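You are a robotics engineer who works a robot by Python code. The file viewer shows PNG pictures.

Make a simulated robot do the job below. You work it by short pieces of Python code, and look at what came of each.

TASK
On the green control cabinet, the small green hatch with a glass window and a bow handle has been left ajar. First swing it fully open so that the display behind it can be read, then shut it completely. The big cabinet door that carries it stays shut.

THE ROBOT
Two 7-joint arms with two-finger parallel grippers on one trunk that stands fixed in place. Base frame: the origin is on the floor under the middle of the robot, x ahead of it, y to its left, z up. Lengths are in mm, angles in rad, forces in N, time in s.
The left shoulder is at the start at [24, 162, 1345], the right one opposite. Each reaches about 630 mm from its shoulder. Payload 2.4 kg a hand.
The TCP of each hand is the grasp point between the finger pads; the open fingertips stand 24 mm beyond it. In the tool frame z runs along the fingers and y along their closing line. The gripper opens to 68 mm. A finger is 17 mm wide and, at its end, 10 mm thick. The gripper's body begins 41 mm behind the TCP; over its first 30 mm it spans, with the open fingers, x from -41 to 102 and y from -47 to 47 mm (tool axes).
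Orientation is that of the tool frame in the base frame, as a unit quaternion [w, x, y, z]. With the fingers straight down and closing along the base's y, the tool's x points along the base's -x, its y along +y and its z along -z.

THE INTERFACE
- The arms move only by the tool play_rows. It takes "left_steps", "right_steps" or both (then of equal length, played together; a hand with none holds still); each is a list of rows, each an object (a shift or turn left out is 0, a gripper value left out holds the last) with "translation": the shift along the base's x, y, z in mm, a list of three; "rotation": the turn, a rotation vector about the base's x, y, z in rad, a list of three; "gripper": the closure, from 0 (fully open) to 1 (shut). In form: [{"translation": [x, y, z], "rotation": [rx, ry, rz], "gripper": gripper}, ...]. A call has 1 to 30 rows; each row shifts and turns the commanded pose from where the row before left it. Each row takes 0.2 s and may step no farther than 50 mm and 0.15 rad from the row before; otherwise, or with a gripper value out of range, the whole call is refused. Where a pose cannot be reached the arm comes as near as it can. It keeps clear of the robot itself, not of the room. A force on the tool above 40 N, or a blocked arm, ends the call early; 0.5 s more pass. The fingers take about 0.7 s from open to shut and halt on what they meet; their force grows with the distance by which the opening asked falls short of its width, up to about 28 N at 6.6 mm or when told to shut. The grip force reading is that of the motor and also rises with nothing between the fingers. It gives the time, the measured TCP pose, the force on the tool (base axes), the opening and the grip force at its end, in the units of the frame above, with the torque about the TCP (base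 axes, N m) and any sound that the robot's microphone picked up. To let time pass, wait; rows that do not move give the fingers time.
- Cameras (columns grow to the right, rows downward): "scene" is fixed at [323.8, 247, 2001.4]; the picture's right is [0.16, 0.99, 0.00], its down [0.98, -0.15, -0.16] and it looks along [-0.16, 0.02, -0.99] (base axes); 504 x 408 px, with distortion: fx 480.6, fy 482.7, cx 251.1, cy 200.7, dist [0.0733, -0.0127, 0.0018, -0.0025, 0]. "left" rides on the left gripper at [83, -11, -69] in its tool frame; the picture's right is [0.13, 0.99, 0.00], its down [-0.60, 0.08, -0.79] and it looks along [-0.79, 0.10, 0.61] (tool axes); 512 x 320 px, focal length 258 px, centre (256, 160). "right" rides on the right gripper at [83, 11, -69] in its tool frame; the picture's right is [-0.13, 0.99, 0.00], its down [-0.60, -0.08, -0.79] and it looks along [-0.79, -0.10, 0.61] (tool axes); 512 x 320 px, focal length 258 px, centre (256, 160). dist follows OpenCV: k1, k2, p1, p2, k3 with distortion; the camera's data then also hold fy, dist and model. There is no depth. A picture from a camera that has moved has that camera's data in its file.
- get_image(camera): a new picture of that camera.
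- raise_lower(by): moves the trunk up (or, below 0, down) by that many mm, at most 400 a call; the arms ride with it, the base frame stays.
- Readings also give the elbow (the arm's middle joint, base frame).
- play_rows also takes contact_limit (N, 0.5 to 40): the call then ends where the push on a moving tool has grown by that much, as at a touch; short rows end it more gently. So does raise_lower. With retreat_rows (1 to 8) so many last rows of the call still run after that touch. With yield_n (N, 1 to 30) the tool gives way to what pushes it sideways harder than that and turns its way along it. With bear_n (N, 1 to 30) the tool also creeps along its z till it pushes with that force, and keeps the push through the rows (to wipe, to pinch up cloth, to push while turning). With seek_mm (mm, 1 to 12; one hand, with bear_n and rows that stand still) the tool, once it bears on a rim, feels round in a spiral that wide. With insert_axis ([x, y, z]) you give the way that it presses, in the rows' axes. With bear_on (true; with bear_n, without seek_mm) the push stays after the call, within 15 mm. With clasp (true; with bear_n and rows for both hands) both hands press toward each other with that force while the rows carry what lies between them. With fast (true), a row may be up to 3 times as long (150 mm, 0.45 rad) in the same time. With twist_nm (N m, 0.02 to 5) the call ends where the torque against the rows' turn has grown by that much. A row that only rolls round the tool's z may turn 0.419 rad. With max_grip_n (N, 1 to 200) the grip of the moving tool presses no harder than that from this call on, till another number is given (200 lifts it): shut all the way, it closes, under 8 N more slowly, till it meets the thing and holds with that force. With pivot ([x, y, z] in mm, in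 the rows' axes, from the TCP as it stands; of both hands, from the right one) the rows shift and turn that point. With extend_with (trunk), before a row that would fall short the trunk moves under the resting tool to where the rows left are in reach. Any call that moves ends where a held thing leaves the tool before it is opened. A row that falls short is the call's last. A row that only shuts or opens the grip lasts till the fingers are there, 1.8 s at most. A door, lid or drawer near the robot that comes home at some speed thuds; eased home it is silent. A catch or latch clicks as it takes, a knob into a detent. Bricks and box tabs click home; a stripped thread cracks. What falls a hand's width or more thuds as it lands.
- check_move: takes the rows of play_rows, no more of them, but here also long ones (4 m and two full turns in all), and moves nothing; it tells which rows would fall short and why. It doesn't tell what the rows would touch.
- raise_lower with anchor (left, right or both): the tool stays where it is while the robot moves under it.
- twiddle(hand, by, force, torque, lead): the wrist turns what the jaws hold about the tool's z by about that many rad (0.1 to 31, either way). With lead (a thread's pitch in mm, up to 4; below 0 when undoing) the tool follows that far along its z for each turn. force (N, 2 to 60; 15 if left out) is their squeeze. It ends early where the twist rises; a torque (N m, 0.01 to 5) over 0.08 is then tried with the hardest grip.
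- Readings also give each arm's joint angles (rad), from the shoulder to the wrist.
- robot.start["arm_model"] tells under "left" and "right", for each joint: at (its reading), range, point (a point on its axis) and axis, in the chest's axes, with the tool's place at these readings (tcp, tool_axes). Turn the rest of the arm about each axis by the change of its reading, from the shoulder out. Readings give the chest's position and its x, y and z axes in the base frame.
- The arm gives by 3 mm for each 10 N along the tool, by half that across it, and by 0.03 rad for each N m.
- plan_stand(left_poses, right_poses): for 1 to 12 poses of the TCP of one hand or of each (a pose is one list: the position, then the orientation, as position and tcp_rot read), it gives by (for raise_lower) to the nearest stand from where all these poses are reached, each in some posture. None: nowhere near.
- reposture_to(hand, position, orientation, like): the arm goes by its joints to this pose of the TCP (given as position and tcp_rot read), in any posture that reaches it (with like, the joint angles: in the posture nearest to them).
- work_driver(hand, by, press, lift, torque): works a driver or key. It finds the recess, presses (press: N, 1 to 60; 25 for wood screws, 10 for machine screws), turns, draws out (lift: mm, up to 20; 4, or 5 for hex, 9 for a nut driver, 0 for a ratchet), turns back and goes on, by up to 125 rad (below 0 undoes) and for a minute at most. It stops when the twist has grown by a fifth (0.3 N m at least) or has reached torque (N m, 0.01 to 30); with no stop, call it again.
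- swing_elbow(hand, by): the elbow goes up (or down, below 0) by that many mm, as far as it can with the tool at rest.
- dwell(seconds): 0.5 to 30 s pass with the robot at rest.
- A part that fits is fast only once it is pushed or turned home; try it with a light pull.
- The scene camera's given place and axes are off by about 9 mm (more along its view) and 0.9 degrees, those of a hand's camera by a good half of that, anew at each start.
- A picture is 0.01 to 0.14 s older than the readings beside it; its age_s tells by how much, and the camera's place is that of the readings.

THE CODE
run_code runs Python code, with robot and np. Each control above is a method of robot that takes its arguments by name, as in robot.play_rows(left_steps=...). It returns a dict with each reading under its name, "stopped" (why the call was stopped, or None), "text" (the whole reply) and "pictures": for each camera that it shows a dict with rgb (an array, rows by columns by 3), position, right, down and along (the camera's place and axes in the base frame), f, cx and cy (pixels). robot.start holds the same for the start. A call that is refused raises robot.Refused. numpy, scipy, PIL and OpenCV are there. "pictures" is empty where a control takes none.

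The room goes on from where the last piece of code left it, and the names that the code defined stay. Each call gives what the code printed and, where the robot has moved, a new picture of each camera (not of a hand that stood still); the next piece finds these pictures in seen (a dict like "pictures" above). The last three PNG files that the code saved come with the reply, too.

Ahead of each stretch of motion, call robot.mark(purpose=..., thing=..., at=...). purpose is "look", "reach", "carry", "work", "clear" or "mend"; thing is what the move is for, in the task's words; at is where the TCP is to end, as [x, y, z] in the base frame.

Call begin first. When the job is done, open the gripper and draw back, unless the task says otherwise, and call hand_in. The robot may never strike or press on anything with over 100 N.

Request:
begin()

```text
The code runs in /workdir/runs/start0.
time_s: 0.0
left_position: [218.2, 308.6, 1243.7]
left_tcp_rot: [-0.001, -0.001, 1.0, -0.001]
left_contact_force: [-0.2, -0.6, 0.5]
left_moment: [-0.01, 0.0, 0.02]
left_opening: 68.2
left_grip_force: 0.1
left_joint angles: [0.918, 1.754, -0.658, 2.246, -1.325, 1.693, -2.581]
left_elbow: [16.0, 397.9, 1376.8]
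right_position: [327.3, 8.0, 1339.6]
right_tcp_rot: [-0.001, 0.0, 1.0, -0.002]
right_contact_force: [-0.3, -0.9, -0.4]
right_moment: [0.03, 0.02, 0.01]
right_opening: 67.9
right_grip_force: 0.1
right_joint angles: [1.991, 0.232, -1.435, 1.456, -1.197, 1.827, -1.841]
right_elbow: [243.5, -191.1, 1438.0]
trunk travel left (down, up): [-558.0, 292.0]
chest position: [9.1, 2.7, 1343.4]
chest axes: [[0.9998, 0.0, -0.0208], [0.0, 1.0, -0.0021], [0.0208, 0.0021, 0.9998]]
at 0 s; pictures: scene, right, left
```

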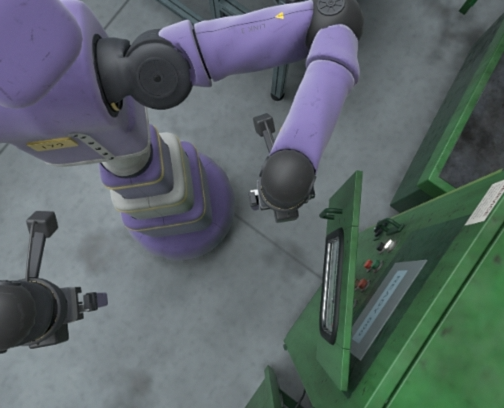

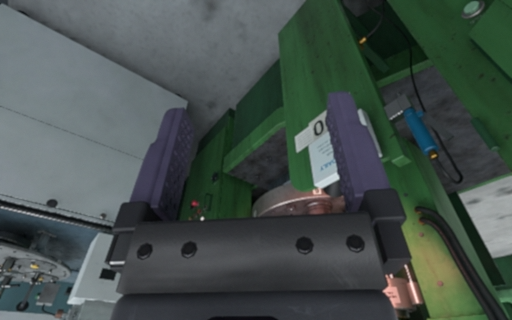

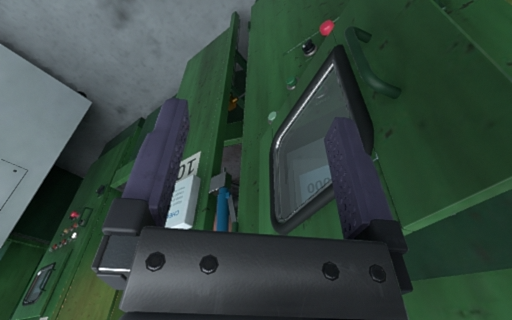

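```python
from PIL import Image
import cv2
print(robot.start.keys())
for k,v in robot.start['pictures'].items():
    print(k,{a:b for a,b in v.items() if a!='rgb'})
    Image.fromarray(v['rgb']).resize((v['rgb'].shape[1]*3,v['rgb'].shape[0]*3),Image.LANCZOS).save(f'{k}0.png')
print(robot.start['arm_model'])
print(robot.start['text'])
```

```text
dict_keys(['stopped', 'text', 'time_s', 'left_position', 'left_tcp_rot', 'left_contact_force', 'left_moment', 'left_opening', 'left_grip_force', 'left_joint angles', 'left_elbow', 'right_position', 'right_tcp_rot', 'right_contact_force', 'right_moment', 'right_opening', 'right_grip_force', 'right_joint angles', 'right_elbow', 'trunk travel left (down, up)', 'chest position', 'chest axes', 'pictures', 'arm_model'])
scene {'position': array([ 323.8,  247. , 2001.4]), 'right': array([0.1567, 0.9876, 0.    ]), 'down': array([ 0.9754, -0.1548, -0.1572]), 'along': array([-0.1552,  0.0246, -0.9876]), 'f': 480.6, 'cx': 251.1, 'cy': 200.7, 'fy': 482.7, 'dist': array([ 0.0733, -0.0127,  0.0018, -0.0025,  0.    ]), 'model': 'radial', 'age_s': 0.035}
right {'position': array([ 245. ,   20.9, 1411.1]), 'right': array([ 0.1285,  0.9918, -0.0014]), 'down': array([ 0.605 , -0.0772,  0.7925]), 'along': array([ 0.7858, -0.1027, -0.6099]), 'f': 258.2, 'cx': 256.0, 'cy': 160.0, 'age_s': 0.033}
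left {'position': array([ 134.4,  298.3, 1313.5]), 'right': array([-0.1293,  0.9916,  0.    ]), 'down': array([0.6052, 0.0789, 0.7921]), 'along': array([ 0.7856,  0.1024, -0.6103]), 'f': 258.2, 'cx': 256.0, 'cy': 160.0, 'age_s': 0.014}
{'left': {'at': [0.91839, 1.7544, -0.65764, 2.24554, -1.32558, 1.6921, -2.58204], 'range': [[-1.15192, 2.96706], [-0.40143, 2.56563], [-2.56563, 2.56563], [0.03491, 2.51327], [-2.86234, 2.86234], [-2.00713, 2.00713], [-3.00197, 3.00197]], 'point': [[15.4, 98.3, 0.5], [15.4, 159.4, 0.6], [4.9, 230.0, 8.7], [5.6, 397.5, 34.5], [77.6, 382.1, 51.0], [203.4, 303.0, 71.8], [204.7, 303.1, 16.8]], 'axis': [[0.0, -1.0, -0.0021], [0.6044, -0.0016, 0.7967], [0.1455, -0.983, -0.1124], [0.2505, 0.1465, -0.957], [-0.8383, 0.5273, -0.1387], [0.5306, 0.8475, 0.0149], [-0.023, -0.0032, 0.9997]], 'slides': [False, False, False, False, False, False, False], 'tcp': [207.2, 303.5, -94.2], 'tool_axes': [[-0.9997, 0.0, -0.023], [-0.0001, 1.0, 0.0032], [0.023, 0.0032, -0.9997]]}, 'right': {'at': [1.99142, 0.23143, -1.43501, 1.45526, -1.1973, 1.82823, -1.84202], 'range': [[-1.15192, 2.96706], [-0.40143, 2.56563], [-2.56563, 2.56563], [0.03491, 2.51327], [-2.86234, 2.86234], [-2.00713, 2.00713], [-3.00197, 3.00197]], 'point': [[15.4, -103.9, 0.1], [15.4, -165.0, -0.1], [79.0, -181.6, 28.6], [231.6, -194.8, 101.3], [272.0, -138.0, 129.7], [310.0, 1.8, 169.3], [311.3, 2.0, 114.3]], 'axis': [[0.0, -1.0, -0.0021], [0.4114, 0.0019, -0.9115], [0.8872, -0.2302, 0.3999], [-0.4359, -0.1336, 0.89], [0.2528, 0.9309, 0.2635], [-0.9633, 0.2677, -0.0216], [0.0233, 0.0032, -0.9997]], 'slides': [False, False, False, False, False, False, False], 'tcp': [313.9, 2.3, 3.3], 'tool_axes': [[-0.9997, -0.0003, -0.0233], [-0.0004, 1.0, 0.0032], [0.0233, 0.0032, -0.9997]]}}
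time_s: 0.0
left_position: [218.2, 308.6, 1243.7]
left_tcp_rot: [-0.001, -0.001, 1.0, -0.001]
left_contact_force: [-0.2, -0.6, 0.5]
left_moment: [-0.01, 0.0, 0.02]
left_opening: 68.2
left_grip_force: 0.1
left_joint angles: [0.918, 1.754, -0.658, 2.246, -1.325, 1.693, -2.581]
left_elbow: [16.0, 397.9, 1376.8]
right_position: [327.3, 8.0, 1339.6]
right_tcp_rot: [-0.001, 0.0, 1.0, -0.002]
right_contact_force: [-0.3, -0.9, -0.4]
right_moment: [0.03, 0.02, 0.01]
right_opening: 67.9
right_grip_force: 0.1
right_joint angles: [1.991, 0.232, -1.435, 1.456, -1.197, 1.827, -1.841]
right_elbow: [243.5, -191.1, 1438.0]
trunk travel left (down, up): [-558.0, 292.0]
chest position: [9.1, 2.7, 1343.4]
chest axes: [[0.9998, 0.0, -0.0208], [0.0, 1.0, -0.0021], [0.0208, 0.0021, 0.9998]]
at 0 s; pictures: scene0.png, right0.png, left0.png
```

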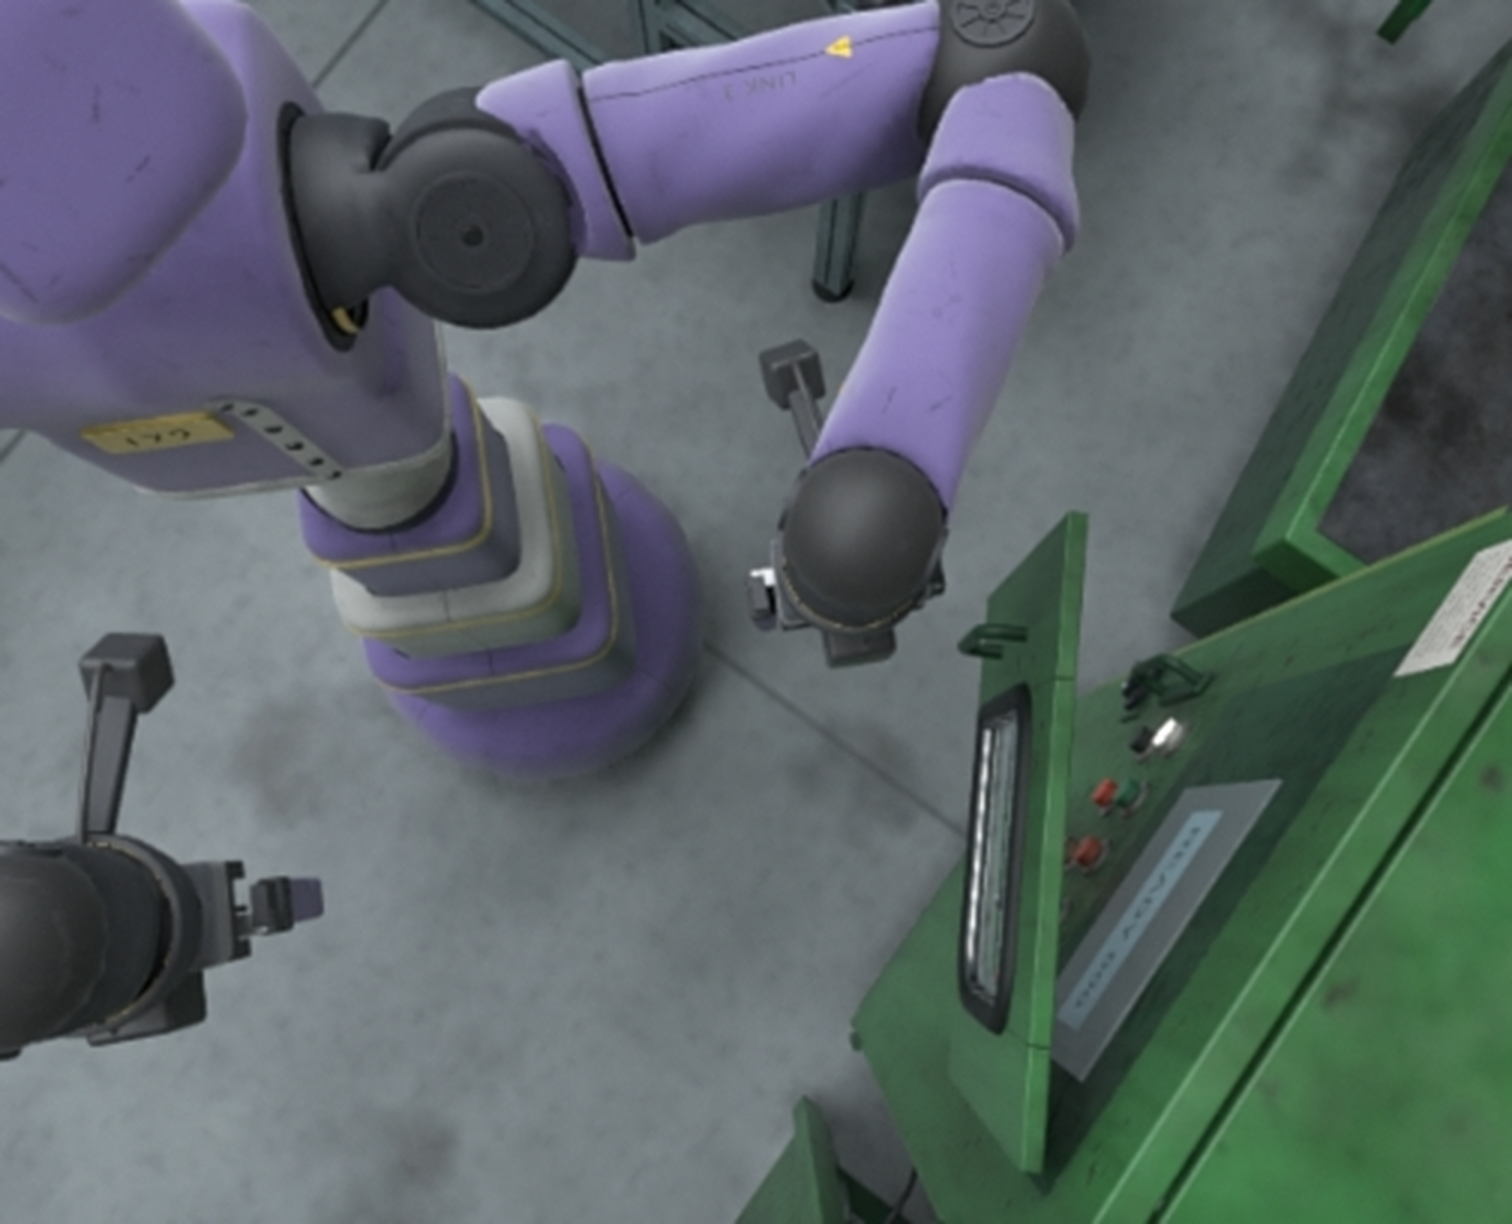

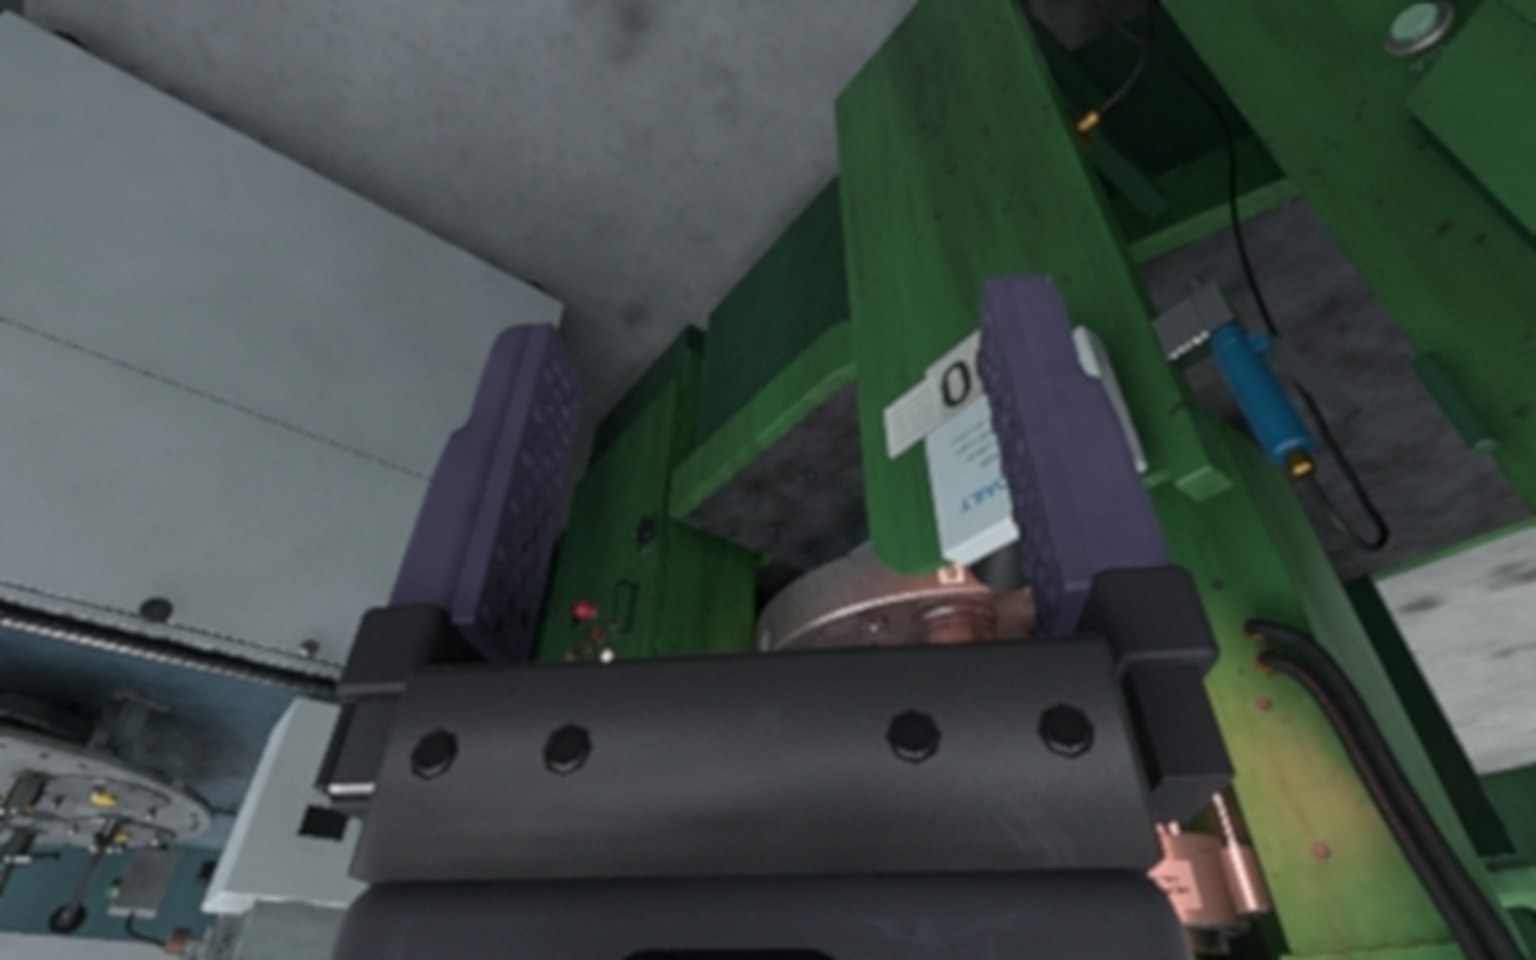

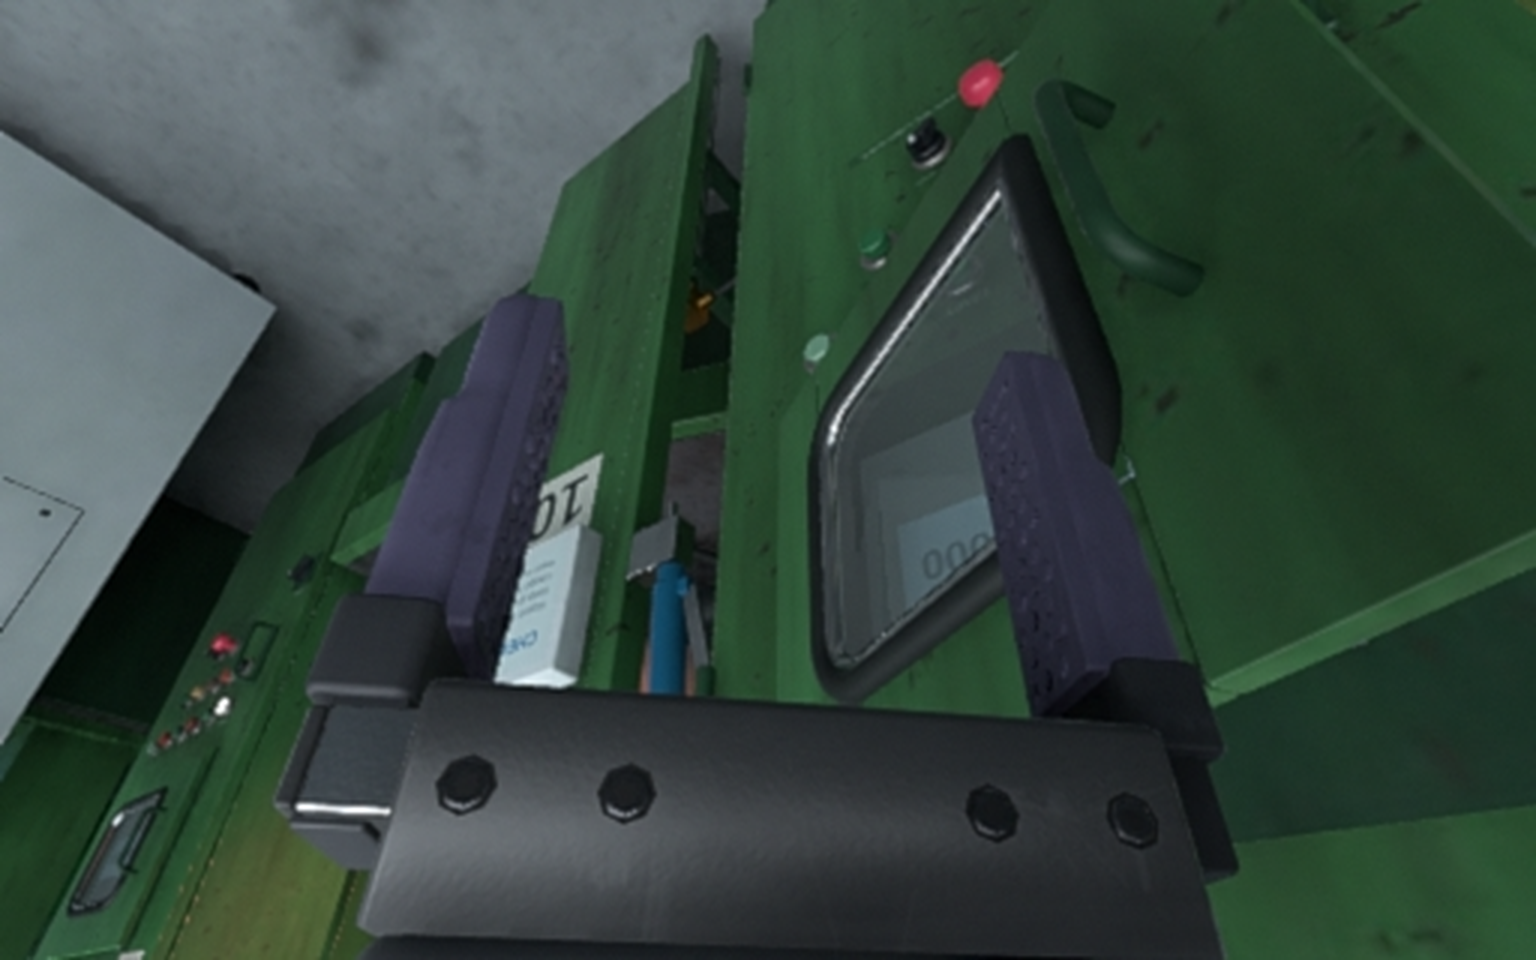

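```python
P0=robot.start['pictures']
def avg(cam,n=8):
    ims=[];
    for i in range(n):
        r=robot.get_image(camera=cam)
        p=r['pictures'][cam]
        ims.append(p['rgb'].astype(float))
    p=dict(p); p['rgb']=np.clip(np.mean(ims,0),0,255).astype(np.uint8); p['f32']=np.mean(ims,0)
    return p
from PIL import ImageDraw
def crop(p,x0,y0,x1,y1,s,name,gam=0.7,grid=10,marks=None):
    a=p.get('f32',p['rgb']).astype(np.float32)
    a=(np.clip(a/255,0,1)**gam*255)
    c=a[y0:y1,x0:x1]
    c=cv2.resize(c,None,fx=s,fy=s,interpolation=cv2.INTER_CUBIC)
    im=Image.fromarray(np.clip(c,0,255).astype(np.uint8))
    d=ImageDraw.Draw(im)
    if grid:
        for x in range((x0//grid+1)*grid,x1,grid):
            X=(x-x0+0.5)*s; d.line([(X,0),(X,8)],fill=(255,255,0)); d.text((X+2,8),str(x),fill=(255,255,0))
            for y in range((y0//grid+1)*grid,y1,grid):
                Y=(y-y0+0.5)*s; d.point([(X,Y),(X+1,Y),(X,Y+1),(X-1,Y),(X,Y-1)],fill=(255,255,0))
        for y in range((y0//grid+1)*grid,y1,grid):
            Y=(y-y0+0.5)*s; d.line([(0,Y),(8,Y)],fill=(255,255,0)); d.text((10,Y-5),str(y),fill=(255,255,0))
    if marks is not None:
        for m in marks:
            X=(m[0]-x0+0.5)*s;Y=(m[1]-y0+0.5)*s
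            d.ellipse([X-2,Y-2,X+2,Y+2],outline=(255,0,0))
    im.save(name)
S0=avg('scene');L0=avg('left');R0=avg('right')
crop(S0,300,160,420,290,9,'a.png')
crop(S0,290,280,410,408,9,'b.png')
crop(L0,250,0,512,260,5,'c.png',gam=0.55)
```

```text
at 0 s; pictures: a.png, b.png, c.png
```

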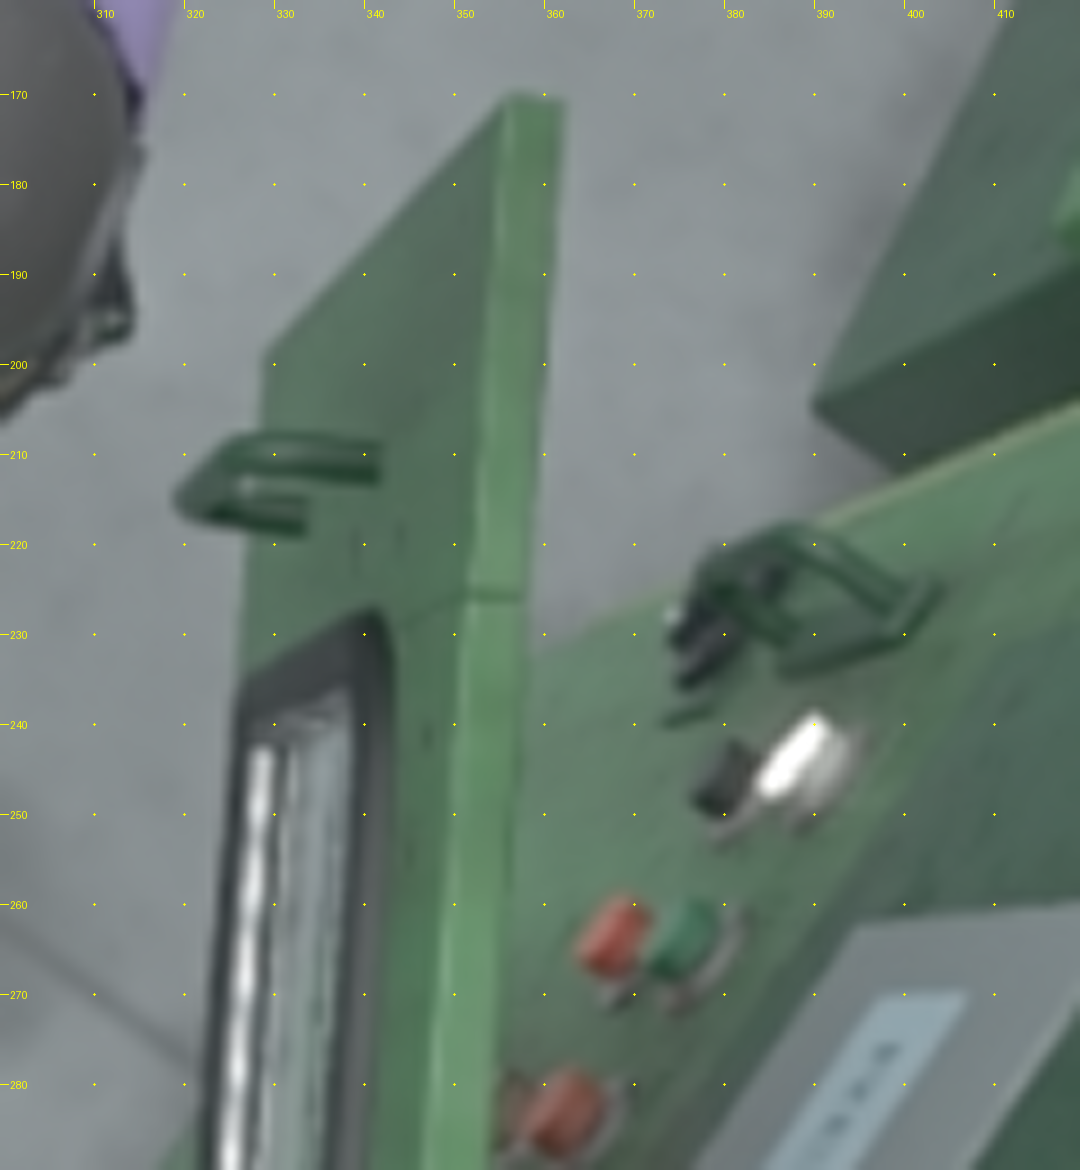

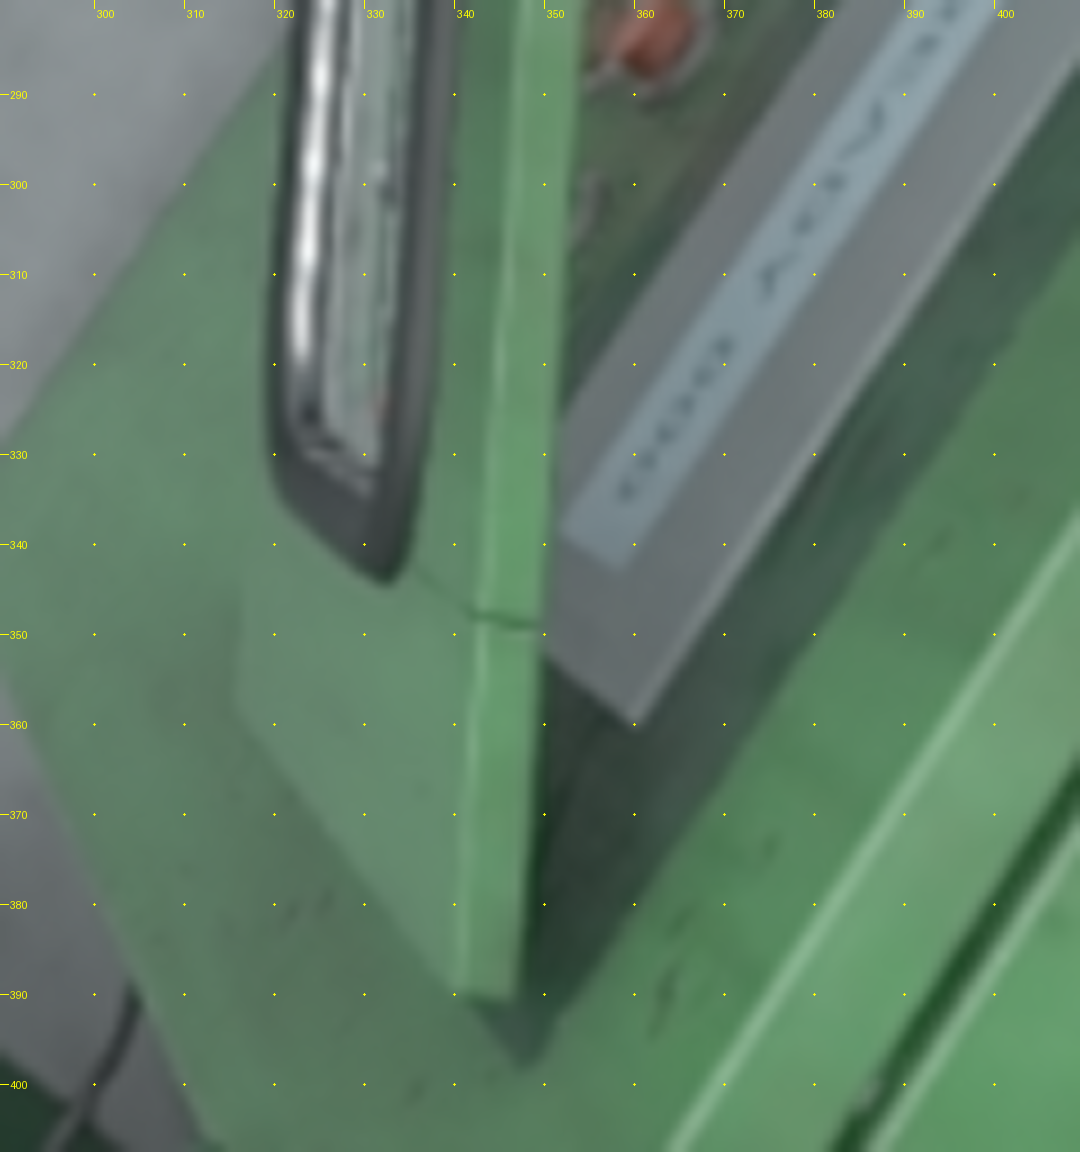

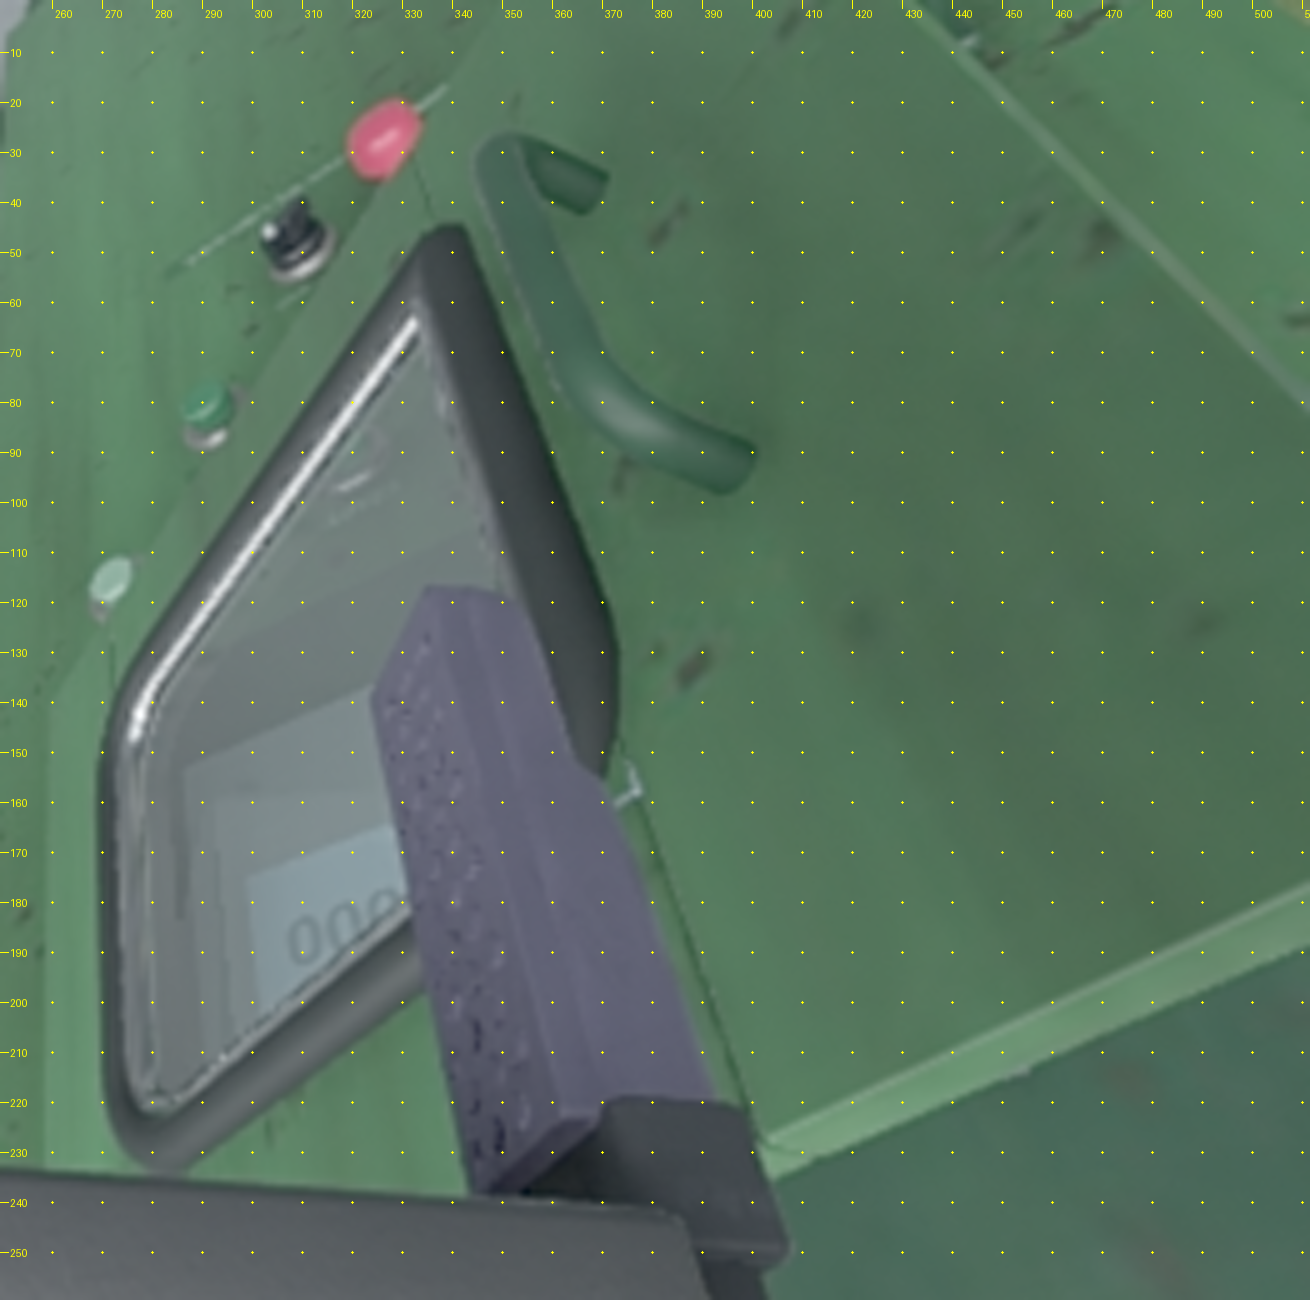

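```python
np.set_printoptions(precision=3,suppress=True,linewidth=160)
def ray(p,u,v):
    if 'dist' in p:
        K=np.array([[p['f'],0,p['cx']],[0,p['fy'],p['cy']],[0,0,1.]])
        x,y=cv2.undistortPoints(np.array([[[u,v]]],float),K,np.array(p['dist'],float))[0,0]
    else:
        x=(u-p['cx'])/p['f'];y=(v-p['cy'])/p['f']
    d=x*np.array(p['right'])+y*np.array(p['down'])+np.array(p['along'])
    return np.array(p['position'],float),d/np.linalg.norm(d)
def proj(p,X):
    X=np.atleast_2d(np.array(X,float))-p['position']
    c=np.stack([X@p['right'],X@p['down'],X@p['along']],1)
    if 'dist' in p:
        K=np.array([[p['f'],0,p['cx']],[0,p['fy'],p['cy']],[0,0,1.]])
        return cv2.projectPoints(c,np.zeros(3),np.zeros(3),K,np.array(p['dist'],float))[0][:,0]
    return np.stack([c[:,0]/c[:,2]*p['f']+p['cx'],c[:,1]/c[:,2]*p['f']+p['cy']],1)
def tri(*obs):
    A=np.zeros((3,3));b=np.zeros(3);rs=[]
    for p,u,v in obs:
        o,d=ray(p,u,v);M=np.eye(3)-np.outer(d,d);A+=M;b+=M@o;rs.append((o,M))
    X=np.linalg.solve(A,b)
    return X,[round(float(np.linalg.norm(M@(X-o))),1) for o,M in rs]
def atz(p,u,v,z):
    o,d=ray(p,u,v);return o+d*(z-o[2])/d[2]
for n,s,l in [('upfoot',(341.5,211.2),(397,93)),('lowfoot',(333.3,216.8),(368,38)),('seam',(351.5,225.5),(401,227)),('blue',(351.5,338.5),(299,175)),('red',(367.5,263.5),(326,27)),('barlow',(320.5,215),(349,31)),('barup',(326,210),(368,77)),('winlow',(326,236),(338,45)),('winfar',(332,344),(282,234))]:
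    print(n,*tri((S0,*s),(L0,*l)))
```

```text
upfoot [ 237.359  419.057 1160.565] [4.0, 4.0]
lowfoot [ 236.857  417.835 1082.857] [3.7, 3.7]
seam [ 271.501  411.095 1249.592] [4.6, 4.6]
blue [ 460.288  410.733 1083.378] [1.4, 1.4]
red [340.807 493.472 826.875] [36.1, 36.1]
barlow [ 229.836  393.589 1091.542] [2.7, 2.7]
barup [ 230.006  393.463 1156.963] [3.5, 3.5]
winlow [ 267.018  406.168 1044.034] [1.0, 1.0]
winfar [ 447.258  366.566 1186.561] [6.0, 6.0]
at 0 s; pictures: none, as the robot has not moved
```

```python
zt=1250
pts={'free_out':(355.7,170),'free_in':(362.3,170.8),'hinge_out':(340.3,390),'hinge_in':(347,390.6),'seam1o':(351.5,225.5),'seam1i':(358.3,226),'seam2o':(342.3,348),'seam2i':(349.3,349)}
W={k:atz(S0,*v,zt) for k,v in pts.items()}
for k in W: print(k,W[k])
d=W['free_out']-W['hinge_out'];print(np.linalg.norm(d),np.degrees(np.arctan2(d[1],d[0])))
for z in (980,990,1000,1010): print(z,atz(S0,329,198.5,z),atz(S0,315.7,358.5,z))
crop(S0,330,160,504,408,5,'a.png')
crop(R0,380,0,512,200,6,'b.png',gam=0.55)
crop(S0,230,300,400,408,7,'c.png')
```

```text
free_out [ 183.042  438.377 1250.   ]
free_in [ 185.969  448.472 1250.   ]
hinge_out [ 503.473  351.684 1250.   ]
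hinge_in [ 505.739  361.245 1250.   ]
seam1o [ 268.995  414.99  1250.   ]
seam1i [ 271.402  425.313 1250.   ]
seam2o [ 446.496  365.931 1250.   ]
seam2i [ 449.451  375.977 1250.   ]
331.95167680605806 164.86101261371024
980 [184.797 438.763 980.   ] [502.252 351.571 980.   ]
990 [186.158 436.886 990.   ] [500.505 350.547 990.   ]
1000 [ 187.519  435.008 1000.   ] [ 498.758  349.524 1000.   ]
1010 [ 188.88   433.131 1010.   ] [ 497.011  348.5   1010.   ]
at 0 s; pictures: a.png, b.png, c.png
```

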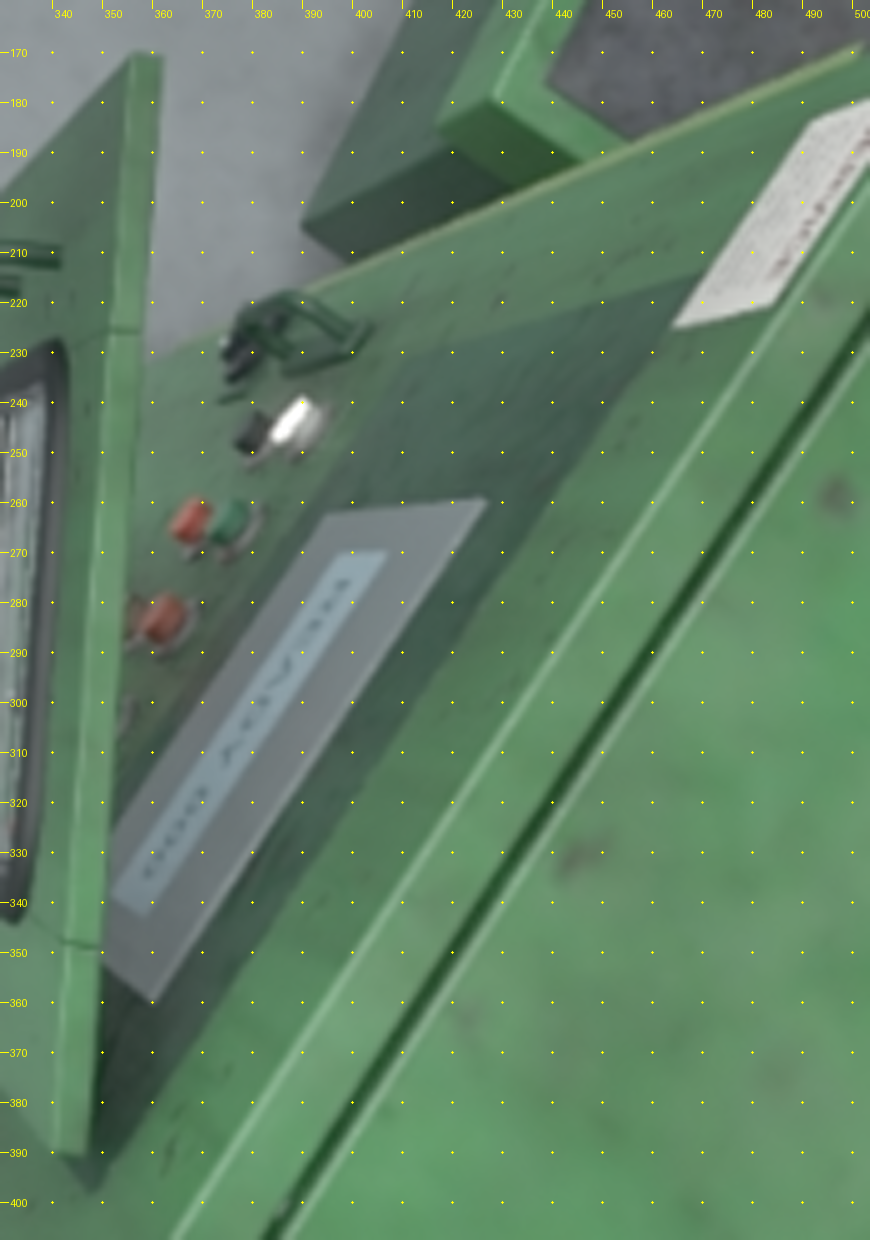

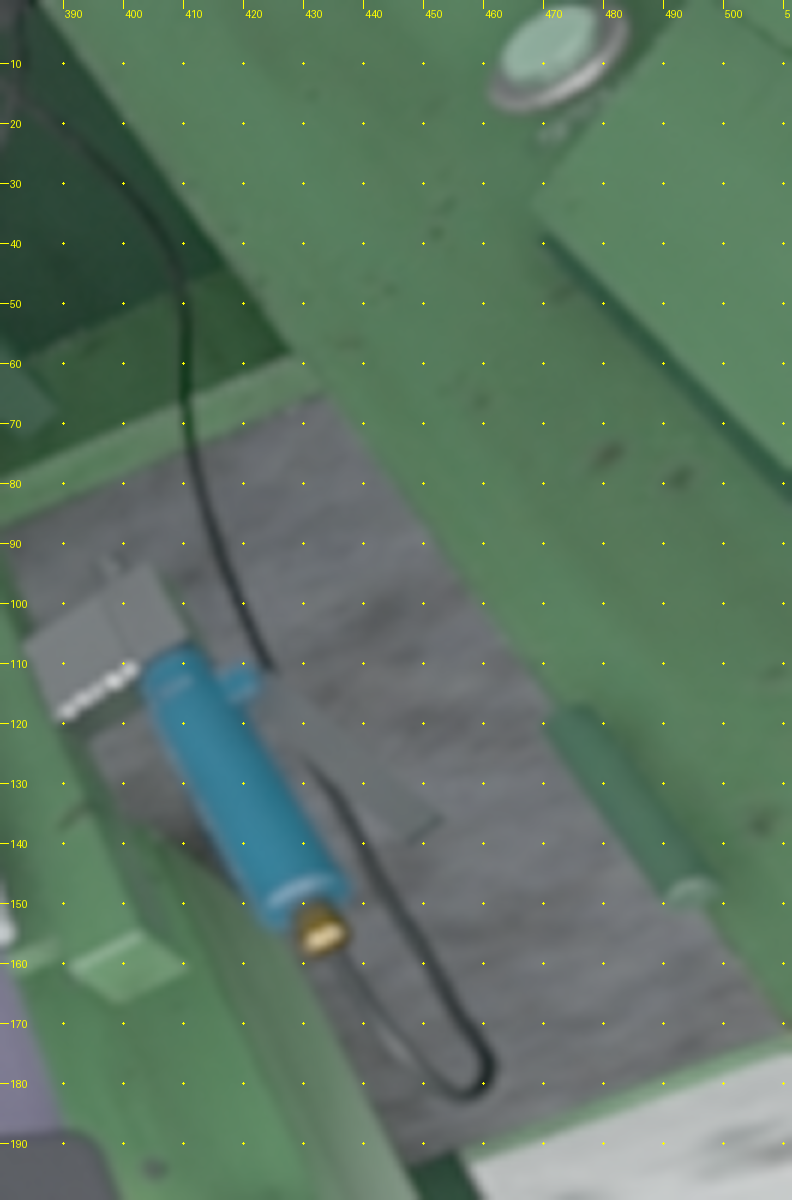

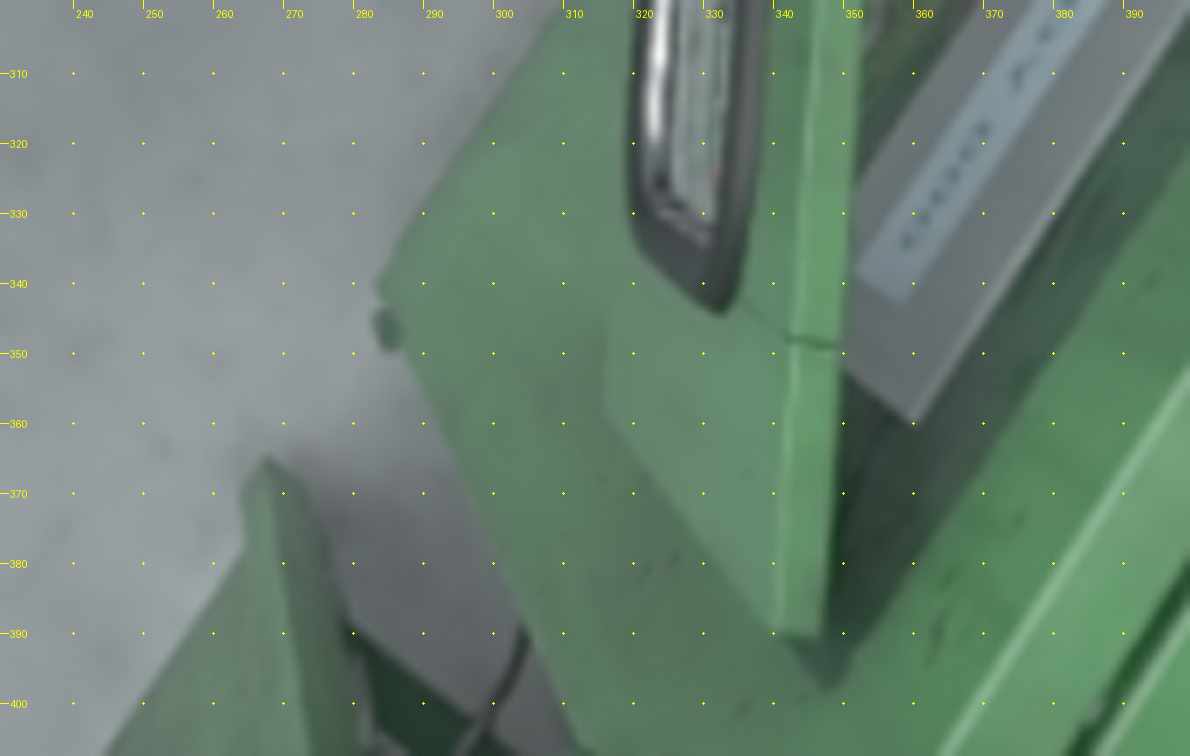

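```python
a=atz(S0,364.5,407,1300);b=atz(S0,503,195,1300);d=b-a;print(a,b,np.degrees(np.arctan2(d[1],d[0])))
a=atz(S0,348,398.5,1250);b=atz(S0,464,225,1250);d=b-a;print(a,b,np.degrees(np.arctan2(d[1],d[0])))
print(atz(S0,471.5,213,1250))
a=atz(S0,360,360.5,1190);b=atz(S0,427,259,1190);d=b-a;print(a,b,np.degrees(np.arctan2(d[1],d[0])))
print(tri((S0,315.7,358.5),(R0,468,34),(L0,258.5,141)))
print(tri((R0,471,6),(L0,271.5,115.5)))
print(tri((S0,267.5,364.5),(L0,236,11)))
print(tri((R0,187,101),(L0,92,103)))
for z in (1280,1300,1320,1340): print(z,atz(S0,364.5,407,z),atz(S0,503,195,z))
```

```text
[ 517.479  373.065 1300.   ] [ 262.563  628.824 1300.   ] 134.90551956739736
[ 516.5    360.574 1250.   ] [ 294.872  586.578 1250.   ] 134.44004198389948
[ 278.37   602.142 1250.   ]
[ 479.212  399.78  1190.   ] [ 338.467  541.034 1190.   ] 134.89664404109456
(array([504.846, 350.691, 976.195]), [2.3, 2.7, 2.1])
(array([491.253, 375.956, 914.358]), [2.7, 2.7])
(array([655.87 , 266.807,  64.381]), [8.2, 8.2])
(array([1306.842, -579.045,   51.381]), [6.7, 6.7])
1280 [ 523.002  376.66  1280.   ] [ 260.816  639.711 1280.   ]
1300 [ 517.479  373.065 1300.   ] [ 262.563  628.824 1300.   ]
1320 [ 511.956  369.471 1320.   ] [ 264.309  617.936 1320.   ]
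1340 [ 506.434  365.876 1340.   ] [ 266.055  607.049 1340.   ]
at 0 s; pictures: none, as the robot has not moved
```

```python
from scipy.spatial.transform import Rotation as Rot
def quat(R):
    q=Rot.from_matrix(R).as_quat();return [float(q[3]),float(q[0]),float(q[1]),float(q[2])]
def q2R(q): return Rot.from_quat([q[1],q[2],q[3],q[0]]).as_matrix()
def toolR(head,pitch):
    h=np.radians(head);p=np.radians(pitch)
    z=np.array([np.cos(h)*np.cos(p),np.sin(h)*np.cos(p),-np.sin(p)])
    y=np.array([-np.sin(h),np.cos(h),0]);x=np.cross(y,z)
    return np.stack([x,y,z],1)
for z in (1120,900,700):
  for x in (600,640,670,700,750,800):
    try:
        r=robot.plan_stand(left_poses=[[x,162,z]+quat(toolR(0,0))]);print(z,x,{k:v for k,v in r.items() if k!='pictures'})
    except robot.Refused as e: print(x,e)
crop(S0,0,195,120,365,7,'a.png')
crop(S0,235,105,335,235,9,'b.png')
```

```text
1120 600 {'stopped': None, 'text': 'by: -300.0', 'by': -300.0}
1120 640 {'stopped': None, 'text': 'by: -300.0', 'by': -300.0}
1120 670 {'stopped': None, 'text': 'by: None', 'by': None}
1120 700 {'stopped': None, 'text': 'by: None', 'by': None}
1120 750 {'stopped': None, 'text': 'by: None', 'by': None}
1120 800 {'stopped': None, 'text': 'by: None', 'by': None}
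900 600 {'stopped': None, 'text': 'by: -400.0', 'by': -400.0}
900 640 {'stopped': None, 'text': 'by: -500.0', 'by': -500.0}
900 670 {'stopped': None, 'text': 'by: -500.0', 'by': -500.0}
900 700 {'stopped': None, 'text': 'by: None', 'by': None}
900 750 {'stopped': None, 'text': 'by: None', 'by': None}
900 800 {'stopped': None, 'text': 'by: None', 'by': None}
700 600 {'stopped': None, 'text': 'by: -500.0', 'by': -500.0}
700 640 {'stopped': None, 'text': 'by: -500.0', 'by': -500.0}
700 670 {'stopped': None, 'text': 'by: -500.0', 'by': -500.0}
700 700 {'stopped': None, 'text': 'by: None', 'by': None}
700 750 {'stopped': None, 'text': 'by: None', 'by': None}
700 800 {'stopped': None, 'text': 'by: None', 'by': None}
at 0 s; pictures: scene, a.png, b.png
```

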